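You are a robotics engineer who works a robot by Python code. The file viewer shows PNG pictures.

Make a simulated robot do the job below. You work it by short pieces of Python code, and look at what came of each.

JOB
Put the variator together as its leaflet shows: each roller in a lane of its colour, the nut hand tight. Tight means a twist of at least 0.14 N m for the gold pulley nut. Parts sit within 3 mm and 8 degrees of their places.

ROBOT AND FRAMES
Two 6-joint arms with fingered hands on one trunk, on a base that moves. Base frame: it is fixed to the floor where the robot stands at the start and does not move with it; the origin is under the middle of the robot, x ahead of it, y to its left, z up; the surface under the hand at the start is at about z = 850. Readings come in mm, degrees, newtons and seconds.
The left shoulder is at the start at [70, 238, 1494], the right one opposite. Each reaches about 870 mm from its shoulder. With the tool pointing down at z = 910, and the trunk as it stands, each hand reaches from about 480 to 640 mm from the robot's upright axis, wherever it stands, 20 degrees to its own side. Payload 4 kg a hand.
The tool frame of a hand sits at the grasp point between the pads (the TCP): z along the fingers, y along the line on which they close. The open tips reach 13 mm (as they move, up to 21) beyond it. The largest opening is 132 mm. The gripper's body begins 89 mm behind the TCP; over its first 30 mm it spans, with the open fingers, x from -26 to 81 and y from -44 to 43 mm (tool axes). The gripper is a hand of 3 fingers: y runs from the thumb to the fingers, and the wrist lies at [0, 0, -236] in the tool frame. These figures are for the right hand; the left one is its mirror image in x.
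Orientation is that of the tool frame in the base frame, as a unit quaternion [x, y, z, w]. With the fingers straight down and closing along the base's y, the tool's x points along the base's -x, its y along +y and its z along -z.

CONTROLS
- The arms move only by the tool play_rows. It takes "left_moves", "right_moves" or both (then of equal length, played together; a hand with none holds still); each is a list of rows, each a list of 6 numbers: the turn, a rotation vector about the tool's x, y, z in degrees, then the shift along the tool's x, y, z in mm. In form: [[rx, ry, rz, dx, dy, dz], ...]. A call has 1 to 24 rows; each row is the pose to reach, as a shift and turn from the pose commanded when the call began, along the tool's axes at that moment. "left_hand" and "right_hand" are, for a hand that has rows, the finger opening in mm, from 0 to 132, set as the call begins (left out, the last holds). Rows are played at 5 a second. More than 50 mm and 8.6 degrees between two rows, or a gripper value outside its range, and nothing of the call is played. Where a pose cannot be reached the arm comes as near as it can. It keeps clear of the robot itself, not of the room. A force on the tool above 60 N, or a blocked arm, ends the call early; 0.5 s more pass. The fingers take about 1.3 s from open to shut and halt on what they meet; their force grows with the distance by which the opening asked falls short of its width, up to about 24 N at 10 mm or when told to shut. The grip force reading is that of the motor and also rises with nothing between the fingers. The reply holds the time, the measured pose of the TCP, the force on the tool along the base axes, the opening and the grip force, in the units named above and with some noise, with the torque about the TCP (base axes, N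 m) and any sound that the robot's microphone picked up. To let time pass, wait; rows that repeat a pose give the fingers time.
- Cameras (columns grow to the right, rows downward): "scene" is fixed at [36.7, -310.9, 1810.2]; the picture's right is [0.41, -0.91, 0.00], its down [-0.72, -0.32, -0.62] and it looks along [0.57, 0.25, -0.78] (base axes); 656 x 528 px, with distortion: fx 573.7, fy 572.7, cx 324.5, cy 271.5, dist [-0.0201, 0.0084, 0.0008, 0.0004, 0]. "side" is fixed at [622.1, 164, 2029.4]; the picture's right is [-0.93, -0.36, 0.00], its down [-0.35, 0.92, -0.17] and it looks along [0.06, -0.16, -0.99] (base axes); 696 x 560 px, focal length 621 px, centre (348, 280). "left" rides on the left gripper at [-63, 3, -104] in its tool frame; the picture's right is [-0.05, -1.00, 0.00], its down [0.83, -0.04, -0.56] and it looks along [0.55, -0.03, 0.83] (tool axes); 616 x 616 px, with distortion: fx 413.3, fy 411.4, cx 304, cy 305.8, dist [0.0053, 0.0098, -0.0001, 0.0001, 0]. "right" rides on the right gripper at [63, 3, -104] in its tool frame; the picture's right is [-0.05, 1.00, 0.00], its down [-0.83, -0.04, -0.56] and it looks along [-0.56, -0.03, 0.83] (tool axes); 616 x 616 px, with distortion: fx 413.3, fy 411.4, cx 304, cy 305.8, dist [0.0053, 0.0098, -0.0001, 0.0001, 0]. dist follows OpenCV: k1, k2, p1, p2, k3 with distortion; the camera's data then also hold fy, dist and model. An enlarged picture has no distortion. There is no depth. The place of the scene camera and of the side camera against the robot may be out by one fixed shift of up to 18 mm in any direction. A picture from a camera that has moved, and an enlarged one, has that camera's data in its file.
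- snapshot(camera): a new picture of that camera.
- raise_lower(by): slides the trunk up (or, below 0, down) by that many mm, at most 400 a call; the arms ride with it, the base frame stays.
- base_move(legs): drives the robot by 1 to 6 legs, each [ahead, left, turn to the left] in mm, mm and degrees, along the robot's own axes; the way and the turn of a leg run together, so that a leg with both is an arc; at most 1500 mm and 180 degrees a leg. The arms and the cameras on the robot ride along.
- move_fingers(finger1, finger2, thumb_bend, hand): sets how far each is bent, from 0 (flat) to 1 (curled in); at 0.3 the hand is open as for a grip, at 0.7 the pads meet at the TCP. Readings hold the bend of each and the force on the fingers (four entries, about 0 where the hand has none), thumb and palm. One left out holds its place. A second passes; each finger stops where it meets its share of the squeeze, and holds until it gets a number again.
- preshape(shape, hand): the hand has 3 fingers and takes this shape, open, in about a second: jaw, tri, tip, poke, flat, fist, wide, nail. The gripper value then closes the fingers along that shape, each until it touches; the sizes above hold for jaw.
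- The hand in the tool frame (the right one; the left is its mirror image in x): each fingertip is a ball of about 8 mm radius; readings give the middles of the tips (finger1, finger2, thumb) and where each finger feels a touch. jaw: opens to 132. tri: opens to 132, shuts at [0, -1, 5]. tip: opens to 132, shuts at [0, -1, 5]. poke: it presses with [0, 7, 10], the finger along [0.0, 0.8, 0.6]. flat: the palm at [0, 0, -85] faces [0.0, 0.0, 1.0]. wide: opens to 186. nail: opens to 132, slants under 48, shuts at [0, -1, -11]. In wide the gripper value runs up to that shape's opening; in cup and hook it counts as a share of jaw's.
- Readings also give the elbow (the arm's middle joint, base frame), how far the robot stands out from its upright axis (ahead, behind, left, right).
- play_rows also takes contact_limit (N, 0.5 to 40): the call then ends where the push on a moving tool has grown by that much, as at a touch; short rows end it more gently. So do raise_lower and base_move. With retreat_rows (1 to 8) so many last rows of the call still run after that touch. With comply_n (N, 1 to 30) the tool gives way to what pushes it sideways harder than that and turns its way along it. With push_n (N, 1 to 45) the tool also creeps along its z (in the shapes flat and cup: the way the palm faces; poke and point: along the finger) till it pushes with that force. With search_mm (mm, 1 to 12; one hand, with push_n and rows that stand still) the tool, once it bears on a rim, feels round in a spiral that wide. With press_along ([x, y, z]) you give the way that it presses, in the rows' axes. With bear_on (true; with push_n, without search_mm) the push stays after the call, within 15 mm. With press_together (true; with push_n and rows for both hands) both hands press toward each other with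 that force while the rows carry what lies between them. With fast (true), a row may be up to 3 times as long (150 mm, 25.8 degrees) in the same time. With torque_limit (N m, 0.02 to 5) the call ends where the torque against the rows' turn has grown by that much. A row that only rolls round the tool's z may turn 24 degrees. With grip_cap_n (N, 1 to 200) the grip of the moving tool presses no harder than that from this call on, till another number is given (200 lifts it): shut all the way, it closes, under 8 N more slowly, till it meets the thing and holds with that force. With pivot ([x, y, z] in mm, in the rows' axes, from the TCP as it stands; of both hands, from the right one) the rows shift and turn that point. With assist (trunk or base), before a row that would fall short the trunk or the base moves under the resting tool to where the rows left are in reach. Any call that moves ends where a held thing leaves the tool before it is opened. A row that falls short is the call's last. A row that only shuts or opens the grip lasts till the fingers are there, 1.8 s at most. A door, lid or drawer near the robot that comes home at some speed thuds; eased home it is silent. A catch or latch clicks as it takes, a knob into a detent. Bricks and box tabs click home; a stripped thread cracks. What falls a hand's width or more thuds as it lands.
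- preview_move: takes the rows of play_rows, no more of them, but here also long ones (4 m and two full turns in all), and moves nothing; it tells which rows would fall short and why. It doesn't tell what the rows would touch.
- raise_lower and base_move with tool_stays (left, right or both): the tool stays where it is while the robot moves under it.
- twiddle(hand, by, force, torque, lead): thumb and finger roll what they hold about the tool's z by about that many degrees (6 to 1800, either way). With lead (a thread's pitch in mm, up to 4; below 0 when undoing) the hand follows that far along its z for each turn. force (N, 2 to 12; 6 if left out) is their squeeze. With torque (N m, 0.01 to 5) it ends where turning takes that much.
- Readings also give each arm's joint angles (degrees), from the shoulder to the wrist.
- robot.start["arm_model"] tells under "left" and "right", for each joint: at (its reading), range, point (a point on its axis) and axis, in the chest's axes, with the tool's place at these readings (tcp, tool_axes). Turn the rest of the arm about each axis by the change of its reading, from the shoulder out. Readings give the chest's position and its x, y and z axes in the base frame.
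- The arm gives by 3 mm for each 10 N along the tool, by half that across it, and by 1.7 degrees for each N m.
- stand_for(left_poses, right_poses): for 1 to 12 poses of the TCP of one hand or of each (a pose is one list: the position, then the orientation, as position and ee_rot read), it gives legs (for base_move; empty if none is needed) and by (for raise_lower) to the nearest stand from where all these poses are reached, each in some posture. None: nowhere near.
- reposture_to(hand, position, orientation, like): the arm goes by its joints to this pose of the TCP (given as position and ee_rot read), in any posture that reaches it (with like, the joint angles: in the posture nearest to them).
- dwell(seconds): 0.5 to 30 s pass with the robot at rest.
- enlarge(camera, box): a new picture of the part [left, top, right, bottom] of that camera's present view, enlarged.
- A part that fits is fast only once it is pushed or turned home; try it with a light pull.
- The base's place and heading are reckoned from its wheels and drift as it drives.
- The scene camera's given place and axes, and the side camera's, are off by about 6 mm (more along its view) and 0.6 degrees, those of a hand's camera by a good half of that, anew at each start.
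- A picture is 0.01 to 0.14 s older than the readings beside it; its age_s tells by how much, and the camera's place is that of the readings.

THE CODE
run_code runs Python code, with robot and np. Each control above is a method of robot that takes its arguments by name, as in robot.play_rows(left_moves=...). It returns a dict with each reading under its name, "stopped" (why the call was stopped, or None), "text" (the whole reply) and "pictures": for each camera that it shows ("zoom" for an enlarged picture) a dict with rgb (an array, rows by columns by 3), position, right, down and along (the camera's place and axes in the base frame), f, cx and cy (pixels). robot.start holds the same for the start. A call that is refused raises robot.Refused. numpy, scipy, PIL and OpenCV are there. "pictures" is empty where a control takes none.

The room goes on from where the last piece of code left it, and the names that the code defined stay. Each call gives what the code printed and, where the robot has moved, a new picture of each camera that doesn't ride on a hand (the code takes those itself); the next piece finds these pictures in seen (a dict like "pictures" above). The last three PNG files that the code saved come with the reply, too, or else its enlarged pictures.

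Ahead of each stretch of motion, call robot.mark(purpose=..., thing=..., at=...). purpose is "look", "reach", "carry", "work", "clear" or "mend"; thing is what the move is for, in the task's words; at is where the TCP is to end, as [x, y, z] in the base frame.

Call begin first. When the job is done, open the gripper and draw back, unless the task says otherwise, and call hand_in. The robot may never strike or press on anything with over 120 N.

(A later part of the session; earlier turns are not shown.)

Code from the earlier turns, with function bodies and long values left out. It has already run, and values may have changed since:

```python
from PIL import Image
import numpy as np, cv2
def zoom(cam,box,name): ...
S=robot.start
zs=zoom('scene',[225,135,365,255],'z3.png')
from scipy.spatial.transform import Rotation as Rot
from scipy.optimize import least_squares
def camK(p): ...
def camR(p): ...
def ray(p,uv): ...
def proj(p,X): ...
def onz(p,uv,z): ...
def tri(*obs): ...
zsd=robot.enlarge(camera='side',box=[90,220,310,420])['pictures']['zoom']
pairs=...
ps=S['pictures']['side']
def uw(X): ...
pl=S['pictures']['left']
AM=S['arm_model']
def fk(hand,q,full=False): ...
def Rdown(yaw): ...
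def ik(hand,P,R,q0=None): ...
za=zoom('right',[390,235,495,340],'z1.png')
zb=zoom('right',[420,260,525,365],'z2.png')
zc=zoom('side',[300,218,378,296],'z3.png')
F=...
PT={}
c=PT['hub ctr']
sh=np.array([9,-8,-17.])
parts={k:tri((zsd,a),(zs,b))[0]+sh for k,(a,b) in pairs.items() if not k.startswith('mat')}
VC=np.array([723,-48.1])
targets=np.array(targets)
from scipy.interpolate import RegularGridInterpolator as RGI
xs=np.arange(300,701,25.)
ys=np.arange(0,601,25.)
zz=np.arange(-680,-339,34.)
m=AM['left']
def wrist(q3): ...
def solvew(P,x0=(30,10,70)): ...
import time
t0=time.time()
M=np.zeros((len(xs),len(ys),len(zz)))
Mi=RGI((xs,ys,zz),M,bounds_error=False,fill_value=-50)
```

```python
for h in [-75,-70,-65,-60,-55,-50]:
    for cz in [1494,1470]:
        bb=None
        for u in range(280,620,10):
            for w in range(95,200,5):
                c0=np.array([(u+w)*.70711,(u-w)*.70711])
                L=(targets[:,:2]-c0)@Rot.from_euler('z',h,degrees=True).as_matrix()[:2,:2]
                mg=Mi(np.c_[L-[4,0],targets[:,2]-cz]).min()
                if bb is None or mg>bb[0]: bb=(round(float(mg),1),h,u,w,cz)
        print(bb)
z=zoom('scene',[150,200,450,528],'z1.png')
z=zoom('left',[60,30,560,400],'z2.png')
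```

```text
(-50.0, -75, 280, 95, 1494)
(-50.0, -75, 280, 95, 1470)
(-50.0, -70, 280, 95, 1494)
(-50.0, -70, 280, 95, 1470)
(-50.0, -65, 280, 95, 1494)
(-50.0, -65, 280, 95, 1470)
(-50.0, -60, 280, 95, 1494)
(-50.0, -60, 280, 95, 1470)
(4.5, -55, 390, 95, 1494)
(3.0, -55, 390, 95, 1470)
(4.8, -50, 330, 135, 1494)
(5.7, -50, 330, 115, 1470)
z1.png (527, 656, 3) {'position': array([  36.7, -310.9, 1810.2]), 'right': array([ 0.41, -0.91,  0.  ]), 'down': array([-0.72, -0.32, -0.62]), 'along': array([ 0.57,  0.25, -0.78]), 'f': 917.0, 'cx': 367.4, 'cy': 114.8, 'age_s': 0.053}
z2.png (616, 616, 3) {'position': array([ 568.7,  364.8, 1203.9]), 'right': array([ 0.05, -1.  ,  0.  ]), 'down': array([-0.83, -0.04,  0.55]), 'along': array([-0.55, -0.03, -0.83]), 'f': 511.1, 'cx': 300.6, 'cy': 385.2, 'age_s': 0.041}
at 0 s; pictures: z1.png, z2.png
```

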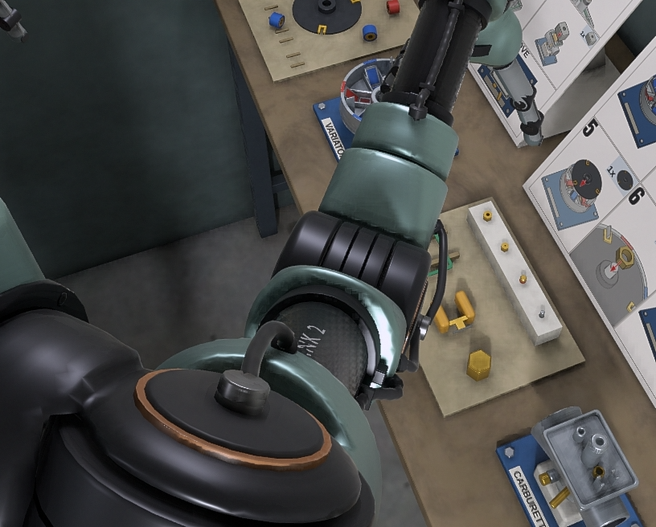

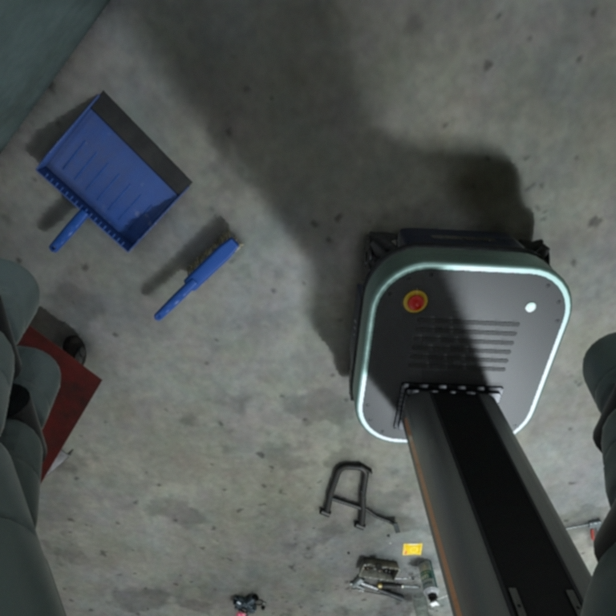

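```python
def evalstand(h,u,w,cz=1494):
    c0=np.array([(u+w)*.70711,(u-w)*.70711])
    L=(targets[:,:2]-c0)@Rot.from_euler('z',h,degrees=True).as_matrix()[:2,:2]
    for l,t in zip(L,targets):
        q,e,b=solvew(np.array([l[0]-4,l[1],t[2]-cz+236]))
        print(t,l,q,round(b,1),round(e,1))
    return c0
c0=evalstand(-55,375,90);print(c0)
qd=lambda yaw:list(Rot.from_matrix(Rdown(yaw)).as_quat())
poses=[list(t)+qd(-120) for t in targets[[0,2,3,6,8,10,14,18,21,24,27,30]]]
r=robot.stand_for(left_poses=poses);print(r['text'])
```

```text
[981.54 213.41 885.89] [364.66 541.5 ] [-2.05 39.98 66.45] 70.4 0.0
[981.54 213.41 930.  ] [364.66 541.5 ] [-6.51 45.97 76.43] 74.4 0.0
[955.33 264.46 855.55] [307.81 549.32] [-10.86  41.56  67.11] 62.8 0.0
[955.33 264.46 930.  ] [307.81 549.32] [-87.26 125.3   84.09] 8.0 0.0
[894.89 115.82 858.47] [394.9  414.55] [ 0.05 23.85 73.42] 75.1 0.0
[894.89 115.82 930.  ] [394.9  414.55] [-3.68 29.95 89.01] 85.6 0.0
[1027.41  174.66  853.99] [422.71 556.85] [21.01 32.34 34.28] 63.4 0.0
[1027.41  174.66  930.  ] [422.71 556.85] [ 9.86 39.69 60.71] 77.4 0.0
[993.26  90.52 854.75] [472.05 480.62] [23.92 24.56 38.4 ] 66.6 0.0
[993.26  90.52 930.  ] [472.05 480.62] [15.76 29.73 62.77] 82.1 0.0
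[930.39  26.53 854.56] [488.4  392.42] [20.35 16.48 49.53] 71.6 0.0
[930.39  26.53 930.  ] [488.4  392.42] [15.21 19.96 70.2 ] 86.7 0.0
[868.31  36.43 855.44] [444.69 347.25] [ 8.47 13.62 67.6 ] 76.9 0.0
[868.31  36.43 930.  ] [444.69 347.25] [ 5.44 16.86 84.54] 90.4 0.0
[837.1  167.38 855.56] [319.52 396.78] [-14.83  26.05  87.54] 73.1 0.0
[837.1  167.38 930.  ] [319.52 396.78] [-19.35  34.97 102.96] 81.6 0.0
[927.13 216.89 855.97] [330.6  498.93] [-9.49 36.39 72.97] 67.2 0.0
[927.13 216.89 930.  ] [330.6  498.93] [-16.97  47.57  89.18] 72.6 0.0
[702.49 -68.61 912.  ] [435.62 151.17] [  3.83 -13.    84.38] 88.5 0.0
[702.49 -68.61 975.  ] [435.62 151.17] [  3.55 -15.6   95.75] 99.3 0.0
[730.51 -76.11 912.  ] [457.83 169.81] [ 7.89 -9.58 80.26] 88.4 0.0
[730.51 -76.11 975.  ] [457.83 169.81] [  7.62 -11.36  91.82] 99.6 0.0
[751.01 -55.61 912.  ] [452.8  198.37] [ 6.76 -5.64 82.31] 89.3 0.0
[751.01 -55.61 975.  ] [452.8  198.37] [ 6.67 -6.71 93.77] 100.6 0.0
[743.51 -27.59 912.  ] [425.55 208.28] [ 1.7  -4.57 88.38] 90.2 0.0
[743.51 -27.59 975.  ] [425.55 208.28] [ 1.8  -5.52 99.63] 101.5 0.0
[715.49 -20.09 912.  ] [403.33 189.64] [-2.3  -8.05 92.35] 90.2 0.0
[715.49 -20.09 975.  ] [403.33 189.64] [ -2.22  -9.86 103.54] 101.3 0.0
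[694.99 -40.59 912.  ] [408.37 161.08] [ -1.31 -12.58  90.39] 89.2 0.0
[694.99 -40.59 975.  ] [408.37 161.08] [ -1.44 -15.35 101.6 ] 99.9 0.0
[ 723.   -48.1 1000. ] [430.58 179.72] [  3.25 -11.54 101.74] 104.9 0.0
[328.81 201.53]
legs: None
by: None
at 0 s; pictures: scene, side
```

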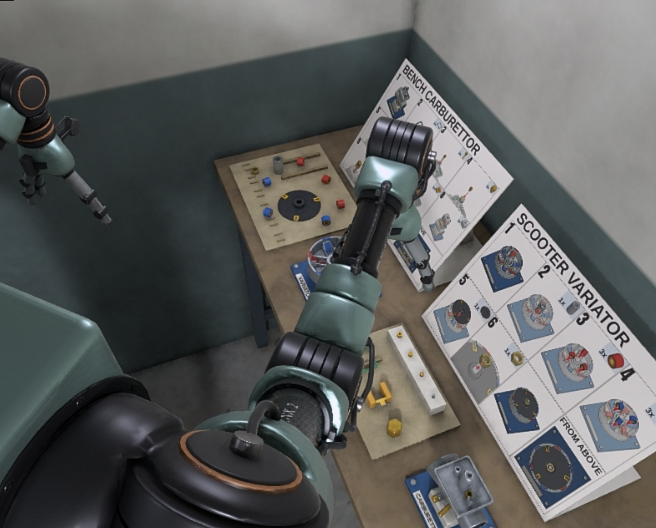

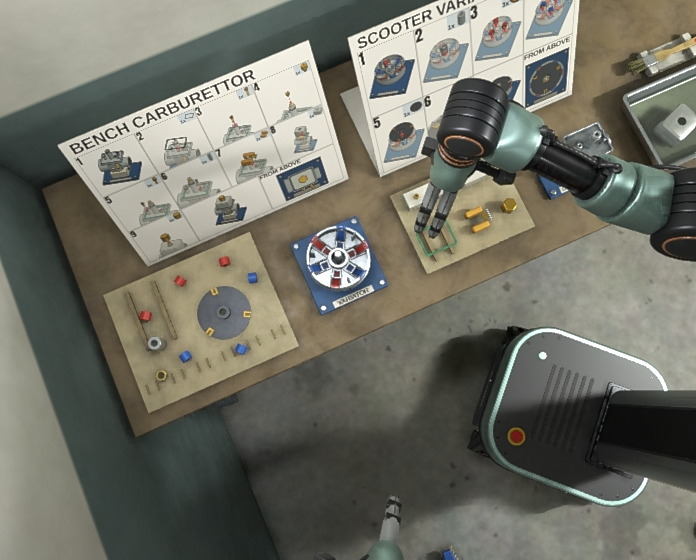

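```python
def rel_row(P0,R0,P,R):
    return list(np.degrees(Rot.from_matrix(R0.T@R).as_rotvec()))+list(R0.T@(np.array(P)-P0))
P0=np.array(S['left_position']);R0=Rot.from_quat(S['left_ee_rot']).as_matrix()
h,u,w=-55,375,90
c0=np.array([(u+w)*.70711,(u-w)*.70711])
L=(targets[:,:2]-c0)@Rot.from_euler('z',h,degrees=True).as_matrix()[:2,:2]
for l,t in zip(L,targets):
    r=robot.preview_move(left_moves=[rel_row(P0,R0,[450,350,950],Rdown(-40)),rel_row(P0,R0,[l[0],l[1],t[2]],Rdown(-90))])
    print(l,t[2].round(),r['text'][:300].replace('\n',' | '))
```

```text
[364.66 541.5 ] 886.0 every row is in reach | left fingertips at the last pose, as now bent (base frame): [[439.0, 529.0, 883.0], [439.0, 553.0, 883.0], [290.0, 541.0, 884.0]]
[364.66 541.5 ] 930.0 every row is in reach | left fingertips at the last pose, as now bent (base frame): [[439.0, 529.0, 928.0], [439.0, 553.0, 928.0], [290.0, 541.0, 929.0]]
[307.81 549.32] 856.0 every row is in reach | left fingertips at the last pose, as now bent (base frame): [[382.0, 537.0, 853.0], [382.0, 561.0, 853.0], [233.0, 549.0, 854.0]]
[307.81 549.32] 930.0 every row is in reach | left fingertips at the last pose, as now bent (base frame): [[382.0, 537.0, 928.0], [382.0, 561.0, 928.0], [233.0, 549.0, 929.0]]
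[394.9  414.55] 858.0 every row is in reach | left fingertips at the last pose, as now bent (base frame): [[469.0, 402.0, 856.0], [469.0, 426.0, 856.0], [320.0, 414.0, 857.0]]
[394.9  414.55] 930.0 every row is in reach | left fingertips at the last pose, as now bent (base frame): [[469.0, 402.0, 927.0], [469.0, 426.0, 927.0], [320.0, 414.0, 928.0]]
[422.71 556.85] 854.0 every row is in reach | left fingertips at the last pose, as now bent (base frame): [[497.0, 544.0, 852.0], [497.0, 568.0, 852.0], [348.0, 556.0, 853.0]]
[422.71 556.85] 930.0 every row is in reach | left fingertips at the last pose, as now bent (base frame): [[497.0, 544.0, 928.0], [497.0, 568.0, 928.0], [348.0, 556.0, 929.0]]
[472.05 480.62] 855.0 every row is in reach | left fingertips at the last pose, as now bent (base frame): [[546.0, 468.0, 852.0], [546.0, 492.0, 852.0], [397.0, 480.0, 853.0]]
[472.05 480.62] 930.0 every row is in reach | left fingertips at the last pose, as now bent (base frame): [[546.0, 468.0, 928.0], [546.0, 492.0, 928.0], [397.0, 480.0, 929.0]]
[488.4  392.42] 855.0 every row is in reach | left fingertips at the last pose, as now bent (base frame): [[563.0, 380.0, 852.0], [563.0, 404.0, 852.0], [414.0, 392.0, 853.0]]
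[488.4  392.42] 930.0 every row is in reach | left fingertips at the last pose, as now bent (base frame): [[563.0, 380.0, 927.0], [563.0, 404.0, 927.0], [414.0, 392.0, 928.0]]
[444.69 347.25] 855.0 every row is in reach | left fingertips at the last pose, as now bent (base frame): [[519.0, 334.0, 853.0], [519.0, 358.0, 853.0], [370.0, 346.0, 854.0]]
[444.69 347.25] 930.0 every row is in reach | left fingertips at the last pose, as now bent (base frame): [[519.0, 334.0, 927.0], [519.0, 358.0, 927.0], [370.0, 346.0, 928.0]]
[319.52 396.78] 856.0 every row is in reach | left fingertips at the last pose, as now bent (base frame): [[394.0, 384.0, 853.0], [394.0, 408.0, 853.0], [245.0, 396.0, 854.0]]
[319.52 396.78] 930.0 every row is in reach | left fingertips at the last pose, as now bent (base frame): [[394.0, 384.0, 927.0], [394.0, 408.0, 927.0], [245.0, 396.0, 928.0]]
[330.6  498.93] 856.0 every row is in reach | left fingertips at the last pose, as now bent (base frame): [[405.0, 486.0, 854.0], [405.0, 510.0, 854.0], [256.0, 498.0, 854.0]]
[330.6  498.93] 930.0 every row is in reach | left fingertips at the last pose, as now bent (base frame): [[405.0, 486.0, 928.0], [405.0, 510.0, 928.0], [256.0, 498.0, 928.0]]
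[435.62 151.17] 912.0 left hand would fall short: row 2 (row 2: the arm would meet the robot's body; short by 25.0 mm and 6.0 degrees; no clear posture reaches the last pose from here; it does with the base -100.0 mm ahead and 0.0 to the left; it does with the tool turned by [-11.0, -11.0, 0.0] degrees about the base axe
[435.62 151.17] 975.0 left hand would fall short: row 2 (row 2: the arm would meet the robot's body; short by 33.0 mm and 8.0 degrees; no clear posture reaches the last pose from here; it does with the base -71.0 mm ahead and -71.0 to the left; it does with the tool turned by [-11.0, -11.0, 0.0] degrees about the base ax
[457.83 169.81] 912.0 every row is in reach | left fingertips at the last pose, as now bent (base frame): [[532.0, 157.0, 909.0], [532.0, 181.0, 909.0], [383.0, 169.0, 910.0]]
[457.83 169.81] 975.0 left hand would fall short: row 2 (row 2: the arm would meet the robot's body; short by 11.0 mm and 3.0 degrees; no clear posture reaches the last pose from here; it does with the base -100.0 mm ahead and 0.0 to the left; it does with the tool turned by [0.0, 15.0, 0.0] degrees about the base axes; 
[452.8  198.37] 912.0 every row is in reach | left fingertips at the last pose, as now bent (base frame): [[527.0, 185.0, 909.0], [527.0, 209.0, 909.0], [378.0, 197.0, 910.0]]
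[452.8  198.37] 975.0 every row is in reach | left fingertips at the last pose, as now bent (base frame): [[527.0, 185.0, 972.0], [527.0, 209.0, 972.0], [378.0, 197.0, 973.0]]
[425.55 208.28] 912.0 every row is in reach | left fingertips at the last pose, as now bent (base frame): [[500.0, 195.0, 909.0], [500.0, 219.0, 909.0], [351.0, 208.0, 910.0]]
[425.55 208.28] 975.0 every row is in reach | left fingertips at the last pose, as now bent (base frame): [[500.0, 195.0, 972.0], [500.0, 219.0, 972.0], [351.0, 207.0, 973.0]]
[403.33 189.64] 912.0 every row is in reach | left fingertips at the last pose, as now bent (base frame): [[478.0, 177.0, 909.0], [478.0, 201.0, 909.0], [329.0, 189.0, 910.0]]
[403.33 189.64] 975.0 every row is in reach | left fingertips at the last pose, as now bent (base frame): [[478.0, 177.0, 972.0], [478.0, 201.0, 972.0], [329.0, 189.0, 973.0]]
[408.37 161.08] 912.0 left hand would fall short: row 2 (row 2: the arm would meet the robot's body; short by 19.0 mm and 5.0 degrees; no clear posture reaches the last pose from here; it does with the base -100.0 mm ahead and 0.0 to the left; it does with the tool turned by [-11.0, -11.0, 0.0] degrees about the base axe
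[408.37 161.08] 975.0 left hand would fall short: row 2 (row 2: the arm would meet the robot's body; short by 28.0 mm and 7.0 degrees; no clear posture reaches the last pose from here; it does with the base -71.0 mm ahead and -71.0 to the left; it does with the tool turned by [-11.0, -11.0, 0.0] degrees about the base ax
[430.58 179.72] 1000.0 left hand would fall short: row 2 (row 2: the arm would meet the robot's body; short by 11.0 mm and 3.0 degrees; no clear posture reaches the last pose from here; it does with the base -100.0 mm ahead and 0.0 to the left; it does with the tool turned by [-11.0, -11.0, 0.0] degrees about the base axe
at 0 s; pictures: scene, side
```

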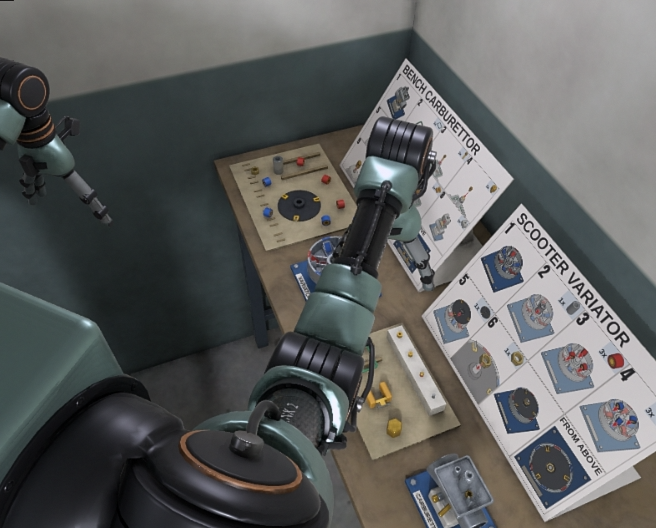

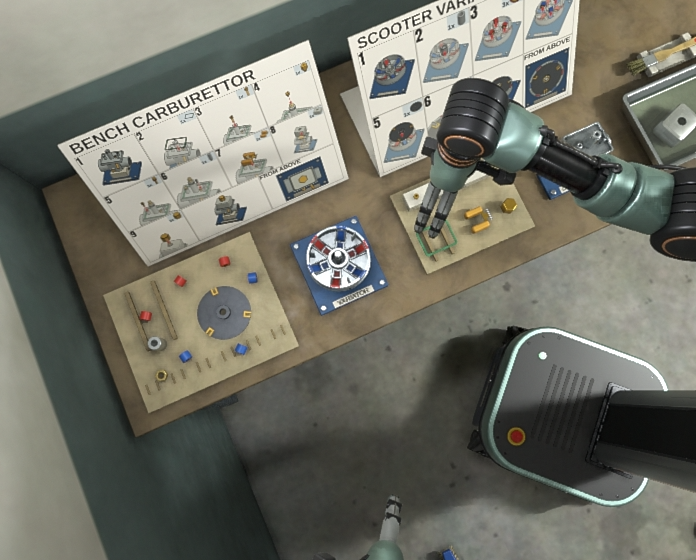

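```python
def ok(P,yaw=-90,R=None):
    r=robot.preview_move(left_moves=[rel_row(P0,R0,[450,350,950],Rdown(-40)),rel_row(P0,R0,P,Rdown(yaw) if R is None else R)])
    return r['text'].startswith('every row'),r['text']
for z_ in [912,1000]:
    for x in [380,420,460,500,540]:
        lo,hi=100,260
        if not ok([x,hi,z_])[0]: print(z_,x,'none',ok([x,hi,z_])[1][:150]);continue
        for _ in range(5):
            mid=(lo+hi)/2
            if ok([x,mid,z_])[0]: hi=mid
            else: lo=mid
        print(z_,x,hi,solvew(np.array([x-5,hi-1,z_-1494+236]))[0])
for y in [400,500,550,600,640]:
    lo,hi=300,620
    for _ in range(6):
        mid=(lo+hi)/2
        if ok([mid,y,852])[0]: lo=mid
        else: hi=mid
    print('outer',y,lo)
```

```text
912 380 185.0 [-6.69 -9.71 96.62]
912 420 175.0 [  0.6  -10.15  88.81]
912 460 170.0 [ 8.12 -9.65 79.95]
912 500 165.0 [16.12 -9.14 69.48]
912 540 130.0 [ 26.02 -11.76  54.17]
1000 380 200.0 [ -5.88  -9.48 112.04]
1000 420 190.0 [  1.22 -10.16 104.33]
1000 460 185.0 [ 8.34 -9.57 95.88]
1000 500 180.0 [15.61 -8.99 86.38]
1000 540 155.0 [ 23.5  -11.02  74.54]
outer 400 540.0
outer 500 490.0
outer 550 455.0
outer 600 410.0
outer 640 360.0
at 0 s; pictures: scene, side
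```

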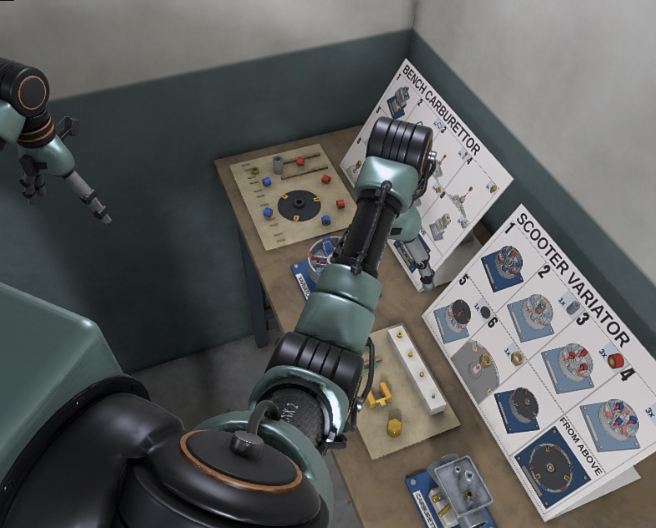

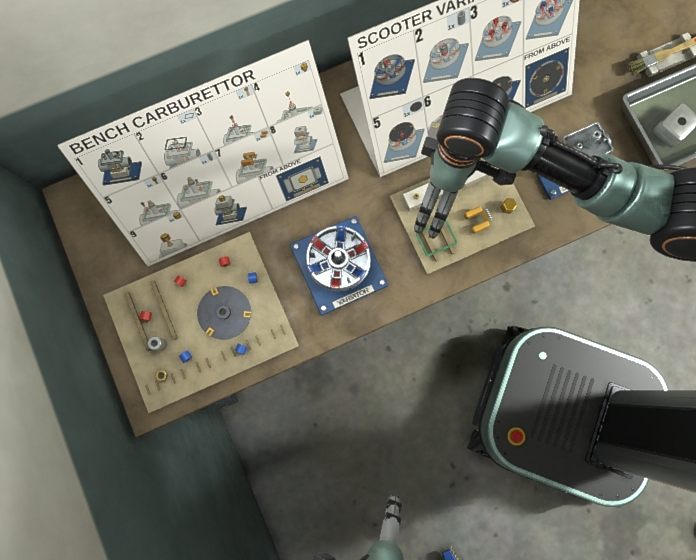

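```python
xs=np.arange(200,601,25.);ys=np.arange(125,701,25.);zz=np.arange(-680,-339,34.)
M=np.zeros((len(xs),len(ys),len(zz)))
for i,x in enumerate(xs):
  for j,y in enumerate(ys):
    for k,z_ in enumerate(zz):
        q,e,b=solvew(np.array([x,y,z_+236.]),x0=(0,10,80))
        M[i,j,k]=min((q[1]+9.5)*2,115-b,(q[2]-20)/3,(70-q[1])/2)-e
Mi=RGI((xs,ys,zz),M,bounds_error=False,fill_value=-50)
for h in [-70,-65,-60,-55,-50]:
    for cz in [1494,1470,1450,1430]:
        bb=None
        for u in range(240,520,5):
            for w in range(60,200,5):
                c0=np.array([(u+w)*.70711,(u-w)*.70711])
                L=(targets[:,:2]-c0)@Rot.from_euler('z',h,degrees=True).as_matrix()[:2,:2]
                mg=Mi(np.c_[L-[4,0],targets[:,2]-cz]).min()
                if bb is None or mg>bb[0]: bb=(round(float(mg),1),h,u,w,cz)
        print(bb)
```

```text
(-3.4, -70, 480, 60, 1494)
(-9.6, -70, 490, 60, 1470)
(-19.1, -70, 515, 60, 1450)
(-34.1, -70, 515, 60, 1430)
(-3.4, -65, 440, 60, 1494)
(-11.6, -65, 460, 60, 1470)
(-14.8, -65, 460, 60, 1450)
(-20.2, -65, 475, 60, 1430)
(-0.0, -60, 390, 60, 1494)
(-3.4, -60, 395, 60, 1470)
(-8.9, -60, 400, 75, 1450)
(-14.7, -60, 420, 60, 1430)
(-1.8, -55, 335, 105, 1494)
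(0.8, -55, 335, 85, 1470)
(-1.5, -55, 345, 60, 1450)
(-3.4, -55, 350, 60, 1430)
(-3.0, -50, 290, 150, 1494)
(-0.2, -50, 285, 135, 1470)
(-3.9, -50, 305, 95, 1450)
(-3.1, -50, 300, 85, 1430)
at 0 s; pictures: none, as the robot has not moved
```

```python
names=[k+s for k in parts for s in ['','^']]+['lane%d%s'%(a,s) for a in [-135,-75,-15,45,105,165] for s in ['','^']]+['stud^']
def test(h,u,w,cz,pad=0):
    c0=np.array([(u+w)*.70711,(u-w)*.70711])
    L=(targets[:,:2]-c0)@Rot.from_euler('z',h,degrees=True).as_matrix()[:2,:2]
    print('stand',h,u,w,cz,c0)
    for n,l,t in zip(names,L,targets):
        o,tx=ok([l[0],l[1],t[2]+1494-cz])
        q,e,b=solvew(np.array([l[0]-4,l[1],t[2]-cz+236]),x0=(0,10,80))
        if n in('nut','nut^','R1','R2','sleeve top','sleeve top^','B2^','lane-135^','lane165^','stud^') or not o: print('  ',n,l.round(),q.round(),round(b),o,'' if o else tx[30:130])
test(-55,330,85,1470)
test(-53,310,95,1465)
```

```text
stand -55 330 85 1470 [293.45 173.24]
   sleeve top [362. 587.] [-1. 45. 63.] 71 True 
   sleeve top^ [362. 587.] [-6. 52. 72.] 74 True 
   nut [305. 595.] [-10.  47.  64.] 63 True 
   nut^ [305. 595.] [-23.  62.  80.] 63 True 
   R1 [420. 602.] [27. 36. 26.] 63 True 
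   R2 [469. 526.] [26. 29. 37.] 68 True 
   B2^ [317. 442.] [-22.  47. 103.] 77 True 
   lane-135^ [433. 196.] [  4.  -8. 102.] 105 True 
   lane165^ [405. 206.] [ -1.  -7. 107.] 106 True 
   stud^ [428. 225.] [  4.  -3. 107.] 110 True 
stand -53 310 95 1465 [286.38 152.03]
   sleeve top [369. 592.] [ 1. 45. 61.] 71 True 
   sleeve top^ [369. 592.] [-4. 52. 71.] 75 True 
   nut [313. 602.] [-8. 47. 62.] 64 True 
   nut^ [313. 602.] [-21.  62.  78.] 64 True 
   R1 [428. 605.] [31. 36. 20.] 62 True 
   R2 [475. 528.] [27. 29. 36.] 69 True 
   B2^ [319. 449.] [-22.  49. 103.] 76 True 
   lane-135^ [427. 200.] [  3.  -8. 104.] 106 True 
   lane165^ [400. 210.] [ -2.  -6. 109.] 107 True 
   stud^ [423. 228.] [  3.  -2. 108.] 112 True
at 0 s; pictures: scene, side
```

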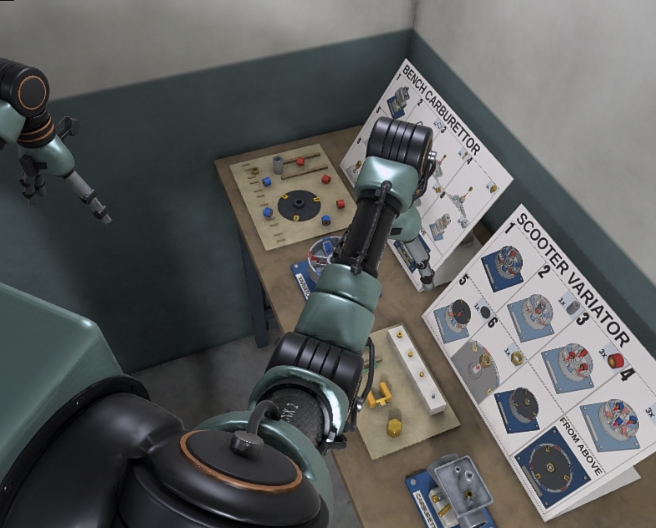

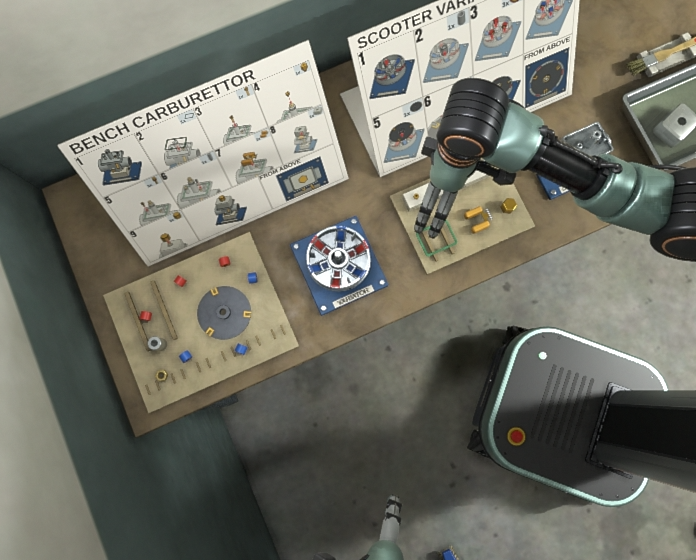

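```python
for k,a in [('U top',(345,368)),('U',(360,374)),('U',(380,415)),('yellow',(395,438)),('right',(540,420))]:
    X=onz(pl,a,0);print(k,X,np.hypot(*X[:2]))
X=onz(ps,(690,520),0);print(X)
for a in [(350,335),(365,349),(388,351),(495,330),(522,240)]: print(onz(pl,a,300))
```

```text
U top [-512.31  149.88    0.  ] 533.7887580623326
U [-540.84   87.73    0.  ] 547.9060902089635
U [-770.92  -26.34    0.  ] 771.3647605868728
yellow [-915.87 -115.36    0.  ] 923.1071703457044
right [-766.37 -712.15    0.  ] 1046.1787317305875
[-517.17  166.34    0.  ]
[-120.93  202.45  300.  ]
[-168.59  154.61  300.  ]
[-172.65   88.63  300.  ]
[ -84.04 -190.56  300.  ]
[ 182.9  -172.42  300.  ]
at 0 s; pictures: none, as the robot has not moved
```

```python
robot.mark(purpose='reach',thing='sleeve',at=[880,-40,1100])
r=robot.base_move(legs=[[90,40,-56]])
print(r['text'])
x,y,hd=r['robot x, y, heading']
goal=np.array([(335+85)*.70711,(335-85)*.70711])
d=Rot.from_euler('z',-hd,degrees=True).as_matrix()[:2,:2]@(goal-[x,y])
print(d)
if r['stopped'] is None and abs(hd+56)<4:
    r=robot.base_move(legs=[[float(d[0]),float(d[1]),0]])
    print(r['text'])
```

```text
time_s: 3.1
left_position: [680.0, -218.6, 1101.6]
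left_ee_rot: [0.466, 0.885, -0.001, 0.0]
left_ft_force: [0.2, -0.1, 0.1]
left_torque: [0.0, -0.01, 0.03]
left_width: 131.6
left_gripper_force: 0.0
left_shape: jaw
left_bend: [0.3, 0.3, 0.3]
left_finger forces: [0.0, 0.0, 0.0, 0.1, 0.0, 0.1]
left_fingertips: [[-12.1, 74.1, 5.7], [12.1, 73.2, 4.2], [0.0, -75.5, 4.0]]
left_joint angles: [21.2, 22.3, 0.0, 94.7, 23.2, -115.4, 92.0]
left_elbow: [505.7, 23.6, 1229.9]
right_position: [285.5, -596.9, 1102.3]
right_ee_rot: [0.467, 0.884, -0.001, -0.002]
right_ft_force: [0.0, -0.2, -0.1]
right_torque: [-0.01, 0.0, 0.0]
right_width: 131.9
right_gripper_force: 0.2
right_shape: jaw
right_bend: [0.3, 0.3, 0.3]
right_finger forces: [0.0, 0.0, 0.0, 0.1, 0.0, 0.0]
right_fingertips: [[11.9, 73.6, 4.5], [-11.8, 74.3, 5.5], [-0.6, -75.1, 4.3]]
right_joint angles: [37.1, -7.9, 0.0, 72.9, -6.8, -110.2, -87.6]
right_elbow: [96.7, -353.1, 1260.6]
trunk travel left (down, up): [-940.0, 0.0]
robot x, y, heading: [94.0, -6.1, -56.0]
stands out: [634.0, 263.0, 445.0, 298.0]
chest position: [98.9, -9.0, 1495.4]
chest axes: [[0.5651, -0.825, -0.0027], [0.825, 0.5651, -0.0009], [0.0022, -0.0017, 1.0]]
[-38.1  270.55]
time_s: 5.6
left_position: [886.1, -30.0, 1101.5]
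left_ee_rot: [0.464, 0.886, -0.002, -0.001]
left_ft_force: [-0.2, -1.1, 1.0]
left_torque: [-0.02, 0.03, 0.04]
left_width: 131.6
left_gripper_force: 0.0
left_shape: jaw
left_bend: [0.3, 0.3, 0.3]
left_finger forces: [0.1, 0.0, 0.0, 0.0, 0.1, 0.0]
left_fingertips: [[-12.1, 74.1, 5.7], [12.1, 73.2, 4.2], [0.0, -75.5, 4.0]]
left_joint angles: [21.2, 22.3, 0.0, 94.7, 23.2, -115.4, 92.0]
left_elbow: [714.3, 217.4, 1228.0]
right_position: [496.5, -409.1, 1103.2]
right_ee_rot: [0.464, 0.886, 0.0, 0.0]
right_ft_force: [0.1, -0.1, -0.1]
right_torque: [0.0, 0.01, 0.0]
right_width: 131.9
right_gripper_force: 0.2
right_shape: jaw
right_bend: [0.3, 0.3, 0.3]
right_finger forces: [0.1, 0.1, 0.0, 0.1, 0.0, 0.0]
right_fingertips: [[11.9, 73.6, 4.5], [-11.8, 74.3, 5.5], [-0.6, -75.1, 4.3]]
right_joint angles: [37.2, -7.9, 0.0, 72.9, -6.8, -110.2, -87.6]
right_elbow: [305.1, -167.1, 1259.2]
trunk travel left (down, up): [-940.0, 0.0]
robot x, y, heading: [300.4, 176.9, -55.3]
stands out: [634.0, 253.0, 446.0, 296.0]
chest position: [305.8, 177.4, 1493.1]
chest axes: [[0.5692, -0.8222, -0.0027], [0.8222, 0.5692, -0.0025], [0.0036, -0.0008, 1.0]]
at 6 s; pictures: scene, side
```

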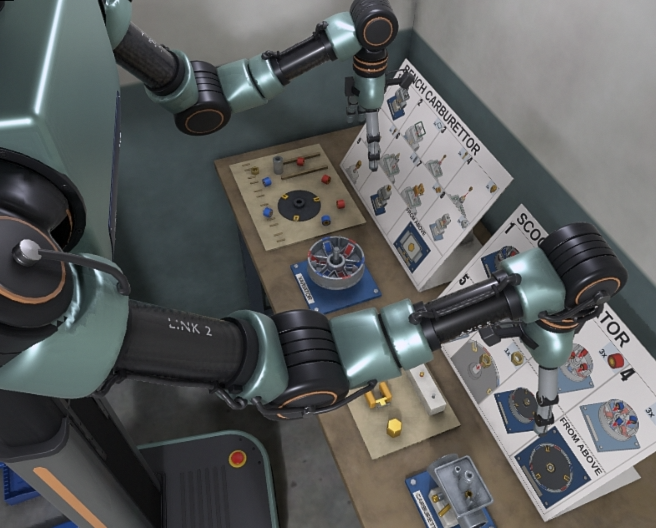

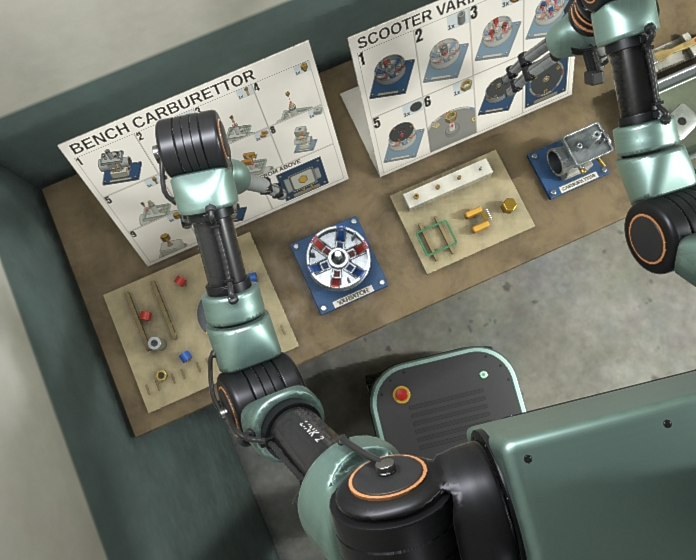

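```python
LOG=[]  # (label, picture, tcp pos, tcp R)
ST={'r':r}
def pose(r): return np.array(r['left_position'],float),Rot.from_quat(r['left_ee_rot']).as_matrix()
def snap(label,save='l.png'):
    r=robot.snapshot(camera='left');p=r['pictures']['left']
    if save: Image.fromarray(p['rgb']).save(save)
    LOG.append((label,p,r))
    return p,r
p0,r0=snap('stand')
print(r0['text']);print(r0.keys());print({a:b for a,b in p0.items() if a!='rgb'})
for i in range(4):
    rr=robot.snapshot(camera='left');print(rr.get('left_position'),rr.get('left_ee_rot'),repr(rr['pictures']['left']['position']),list(rr['pictures']['left']['along']))
zv=zoom('scene',[290,225,385,320],'z1.png')
```

```text
taken
dict_keys(['stopped', 'text', 'taken', 'pictures'])
{'position': array([ 925.2,  -78.4, 1203.6]), 'right': array([-0.79, -0.61,  0.01]), 'down': array([-0.5 ,  0.66,  0.56]), 'along': array([-0.34,  0.44, -0.83]), 'f': 413.3, 'cx': 304.0, 'cy': 305.8, 'fy': 411.4, 'dist': array([ 0.01,  0.01, -0.  ,  0.  ,  0.  ]), 'model': 'radial', 'age_s': 0.038}
None None array([ 925.2,  -78.4, 1203.6]) [np.float64(-0.3441), np.float64(0.4374), np.float64(-0.8309)]
None None array([ 925.2,  -78.4, 1203.6]) [np.float64(-0.3441), np.float64(0.4374), np.float64(-0.8309)]
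None None array([ 925.2,  -78.4, 1203.6]) [np.float64(-0.3441), np.float64(0.4374), np.float64(-0.8309)]
None None array([ 925.2,  -78.4, 1203.6]) [np.float64(-0.3441), np.float64(0.4374), np.float64(-0.8309)]
z1.png (527, 656, 3) {'position': array([  36.6, -310.9, 1810.2]), 'right': array([ 0.41, -0.91,  0.  ]), 'down': array([-0.72, -0.32, -0.62]), 'along': array([ 0.57,  0.25, -0.78]), 'f': 3178.5, 'cx': 256.0, 'cy': 258.0, 'age_s': 0.084}
at 6 s; pictures: l.png, z1.png
```

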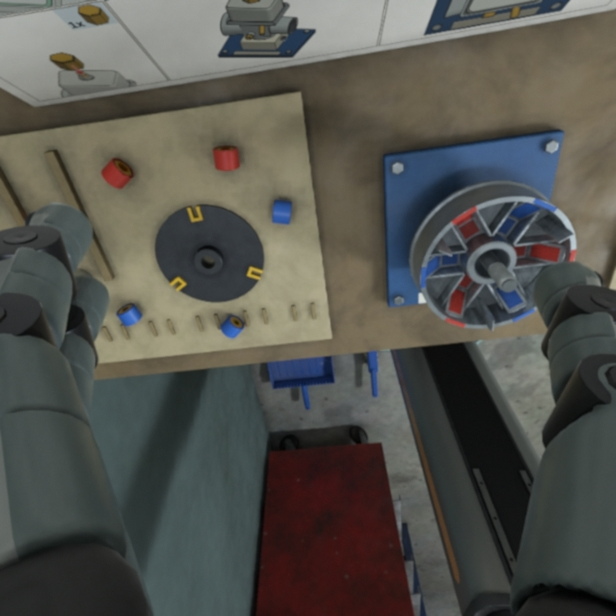

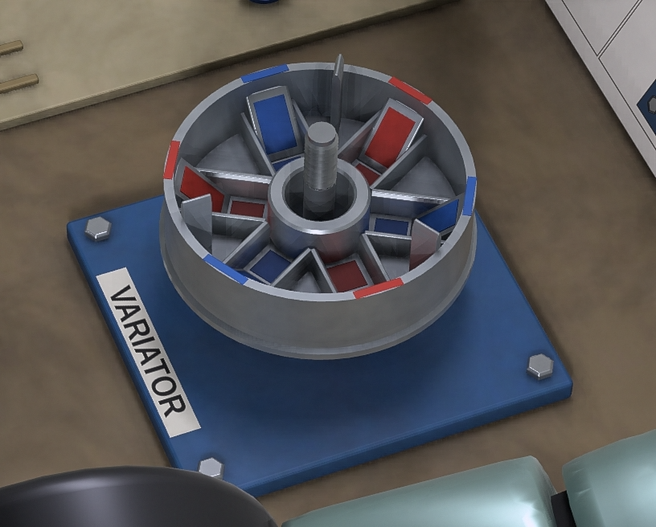

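```python
VIEWS={}
def tiles(label,n=3):
    r=robot.snapshot(camera='left');p=r['pictures']['left']
    T=[]
    s=616/n
    for i in range(n):
        for j in range(n):
            b=[int(max(0,j*s-12)),int(max(0,i*s-12)),int(min(616,(j+1)*s+12)),int(min(616,(i+1)*s+12))]
            T.append(robot.enlarge(camera='left',box=b)['pictures']['zoom'])
    VIEWS[label]={'full':p,'tiles':T,'r':ST['r'],'z':[]}
    return p
def lz(label,box,name=None):
    p=robot.enlarge(camera='left',box=[int(b) for b in box])['pictures']['zoom']
    VIEWS[label]['z'].append(p)
    if name: Image.fromarray(p['rgb']).save(name)
    return p
tiles('v0')
a=lz('v0',[400,160,590,350],'z1.png');b=lz('v0',[140,135,300,345],'z2.png')
P,R=pose(ST['r'])
print(R.T@(p0['position']-P),camR(p0)@R)
for k in ['left','right']:
    Pp=np.array(S[k+'_position']);Rr=Rot.from_quat(S[k+'_ee_rot']).as_matrix();pp=S['pictures'][k]
    print(Rr.T@(pp['position']-Pp),np.round(camR(pp)@Rr,4).tolist())
print(ST['r']['left_position'],ST['r']['left_ee_rot'],ST['r']['pictures'].keys())
```

```text
[ -62.06    4.12 -102.11] [[-0.05 -1.   -0.  ]
 [ 0.83 -0.04 -0.56]
 [ 0.56 -0.03  0.83]]
[ -64.21    3.29 -103.58] [[-0.0502, -0.9988, 0.0012], [0.8311, -0.0424, -0.5545], [0.5539, -0.0268, 0.8321]]
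[  64.8     2.69 -104.21] [[-0.0521, 0.9987, -0.0015], [-0.8306, -0.0441, -0.5552], [-0.5546, -0.0277, 0.8317]]
[886.1, -30.0, 1101.5] [0.464, 0.886, -0.002, -0.001] dict_keys([])
at 6 s; pictures: z1.png, z2.png
```

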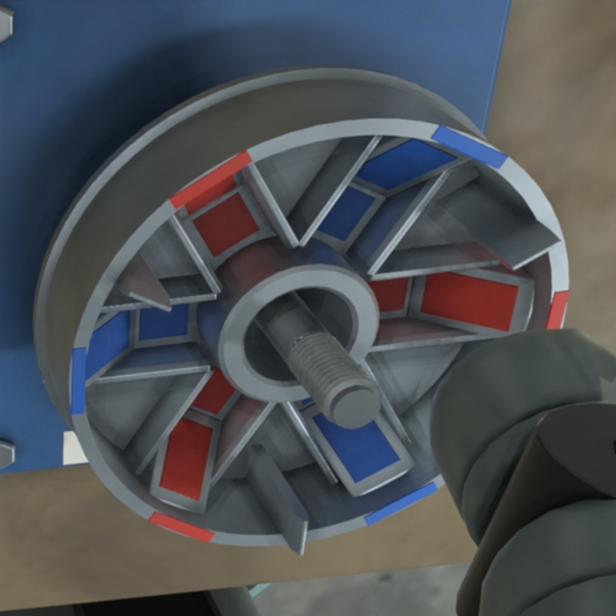

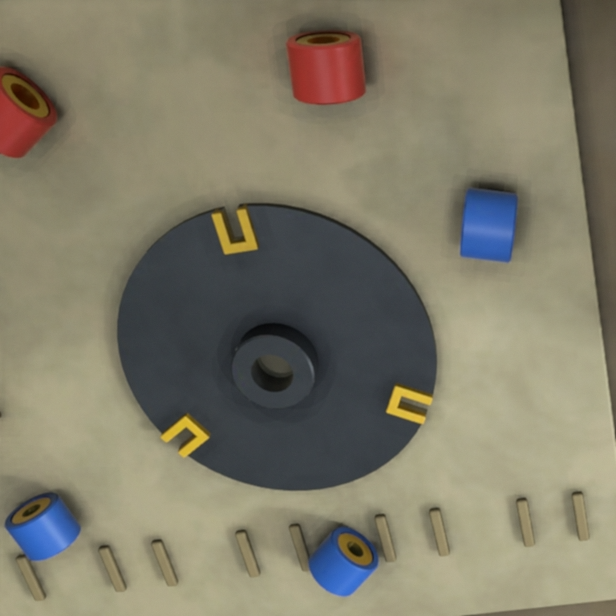

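```python
print('stud',onz(a,(354,408),946.5),'hub',onz(a,(299,333),912.8))
print('plate hub',onz(b,(272,372),858),parts['hub'])
print('R3',onz(b,(327,68),855),parts['R3'],'B1',onz(b,(489,225),855),parts['B1'],'B3',onz(b,(43,526),855),parts['B3'])
# scale check with rim marks
for uv in [(171,199),(248,149),(441,126),(507,157),(568,290),(73,349),(150,518),(209,542),(368,526),(437,488)]:
    X=onz(a,uv,921.3);print(X)
CH={}
def chest(r):
    CH['p']=np.array(r['chest position']);CH['R']=np.array(r['chest axes']).T
chest(ST['r'])
print(ST['r']['chest axes'])
q=ST['r']['left_joint angles'];T,A=fk('left',q)
for Rm in [CH['R'],CH['R'].T]: print(CH['p']+Rm@T)
```

```text
stud [711.22 -47.33 946.5 ] hub [711.78 -48.41 912.8 ]
plate hub [884.13 118.94 858.  ] [894.89 115.82 858.47]
R3 [920.14  28.18 855.  ] [930.39  26.53 854.56] B1 [857.27  37.71 855.  ] [868.31  36.43 855.44] B3 [916.6  222.33 855.  ] [927.13 216.89 855.97]
[768.33 -53.33 921.3 ]
[763.83 -71.43 921.3 ]
[ 734.55 -100.45  921.3 ]
[ 716.94 -105.13  921.3 ]
[677.06 -94.95 921.3 ]
[757.72 -13.42 921.3 ]
[704.88   9.1  921.3 ]
[686.5    4.88 921.3 ]
[657.33 -24.   921.3 ]
[653.26 -42.34 921.3 ]
[[0.5692, -0.8222, -0.0027], [0.8222, 0.5692, -0.0025], [0.0036, -0.0008, 1.0]]
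[ 884.28  -28.   1102.21]
[ 295.27  793.55 1105.97]
at 6 s; pictures: none, as the robot has not moved
```

```python
from scipy.interpolate import PchipInterpolator
from scipy.spatial.transform import Slerp
def Rt(psi,tilt=0):
    # camera azimuth psi; tilt>0: fingertips point toward the camera's side (wrist goes the other way)
    return Rdown(psi)@Rot.from_euler('y',-tilt,degrees=True).as_matrix()
MOUNT=[(np.array(S['left_position']),Rot.from_quat(S['left_ee_rot']).as_matrix(),S['pictures']['left'])]
def mount():
    t=np.array([-63,3,-104.])
    Rm=Rot.from_matrix([ (camR(p)@R) for P,R,p in MOUNT]).mean().as_matrix()
    return t,Rm   # Rm: tool -> cam
def hand_from_cam(p):
    t,Rm=mount();Rc=Rot.from_matrix(camR(p)).as_matrix();R=Rc.T@Rm
    return np.array(p['position'])-R@t,R
def now():
    p=robot.snapshot(camera='left')['pictures']['left'];return hand_from_cam(p)
def psi_tilt(R,near=-140):
    y=R[:,1];psi=np.degrees(np.arctan2(-y[0],y[1]));psi=(psi-near+180)%360-180+near
    e=Rot.from_matrix(Rdown(psi).T@R).as_rotvec();return psi,-np.degrees(e[1]),np.degrees(e[0])
def plan(way,step=40,ang=8.0,ease=True,start=None):
    """way: list of (x,y,z,psi,tilt). returns rows relative to the present pose"""
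    P,R=now() if start is None else start
    ps,tl,ro=psi_tilt(R,ST.get('psi',-55))
    W=np.array([list(P)+[ps,tl,ro]]+[list(w)+[0]*(6-len(w)) for w in way],float)
    d=np.array([max(np.linalg.norm(b[:3]-a[:3])/step,np.linalg.norm(b[3:]-a[3:])/ang,1e-3) for a,b in zip(W[:-1],W[1:])])
    s=np.r_[0,np.cumsum(d)];f=PchipInterpolator(s,W,axis=0)
    ss=np.linspace(0,s[-1],600);Wd=f(ss)
    dd=np.maximum(np.linalg.norm(np.diff(Wd[:,:3],axis=0),axis=1)/step,np.linalg.norm(np.diff(Wd[:,3:],axis=0),axis=1)/ang)
    c=np.r_[0,np.cumsum(dd)];tot=c[-1]
    if ease and tot>2:
        n=int(np.ceil(tot+1));wts=np.ones(n);wts[0]=.5;wts[-1]=.5
    else:
        n=max(1,int(np.ceil(tot)));wts=np.ones(n)
    cs=np.cumsum(wts)/wts.sum()*tot
    Q=f(np.interp(cs,c,ss))
    poses=[(w[:3],Rt(w[3],w[4])@Rot.from_euler('x',w[5],degrees=True).as_matrix()) for w in Q]
    return poses,Q,(P,R)
def rows_of(poses,P,R): return [[float(v) for v in rel_row(P,R,p,r_)] for p,r_ in poses]
def show(r):
    P,R=now();ps=psi_tilt(R,ST.get('psi',-55))
    print('t',r['time_s'],'stop',r['stopped'],'P',P,'read',r['left_position'],'psi/tilt/roll',np.array(ps),'F',r['left_ft_force'],'T',r['left_torque'],'w',r['left_width'],'g',r['left_gripper_force'],'\n   q',r['left_joint angles'],'chestz',r['chest position'][2],'ff',r['left_finger forces'],'tips',r['left_fingertips'])
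    ex=[l for l in r['text'].split('\n') if not l.startswith(('left_','right_','time_s','trunk','robot x','stands','chest'))]
    if ex: print('   ',ex)
def after(r):
    ST['r']=r;chest(r)
    p=robot.snapshot(camera='left')['pictures']['left']
    MOUNT.append((np.array(r['left_position']),Rot.from_quat(r['left_ee_rot']).as_matrix(),{k:v for k,v in p.items() if k!='rgb'}))
    show(r);return r
def go(way,step=40,ang=8.0,ease=True,hold=0,dry=False,**kw):
    poses,Q,(P,R)=plan(way,step,ang,ease)
    poses=poses+[poses[-1]]*hold
    if dry:
        pp=poses if len(poses)<=24 else [poses[int(i)] for i in np.linspace(0,len(poses)-1,24).round()]
        r=robot.preview_move(left_moves=rows_of(pp,P,R));print(len(poses),r['text']);return r
    n=len(poses);k=int(np.ceil(n/24));m=int(np.ceil(n/k))
    for i in range(0,n,m):
        r=robot.play_rows(left_moves=rows_of(poses[i:i+m],P,R),**kw)
        P,R=poses[min(i+m,n)-1];kw.pop('left_hand',None)
        if r['stopped']: break
    ST['psi']=Q[-1][3]
    return after(r)
ST['psi']=-55
print(now())
go([(905,90,1010,-95,15)],dry=True)
robot.mark(purpose='reach',thing='sleeve',at=[970,218,878])
r=go([(905,90,1010,-95,15)],left_hand=56)
p=tiles('v1');Image.fromarray(p['rgb']).save('l.png')
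```

```text
(array([ 886.04,  -28.65, 1099.75]), array([[-0.57,  0.82, -0.01],
       [ 0.82,  0.57, -0.  ],
       [ 0.  , -0.01, -1.  ]]))
7 every row is in reach
left fingertips at the last pose, as now bent (base frame): [[976.0, 69.0, 1012.0], [979.0, 92.0, 1006.0], [829.0, 94.0, 1009.0]]
t 8.1 stop None P [ 904.39   88.69 1012.59] read [904.5, 89.3, 1014.3] psi/tilt/roll [-94.92  15.06  -0.28] F [1.4, 1.0, -0.1] T [-0.03, 0.0, 0.0] w 56.0 g 0.0 
   q [-13.3, 54.2, 0.0, 98.9, 61.1, -69.1, 55.5] chestz 1495.1 ff [0.0, 0.0, 0.1, 0.0, 0.0, 0.1] tips [[-12.0, 35.1, 4.9], [12.0, 35.2, 4.6], [-0.2, -36.7, 3.6]]
    ["left joints allow a turn about the tool's z of: [220.0, -110.0]"]
at 8 s; pictures: scene, side, l.png
```

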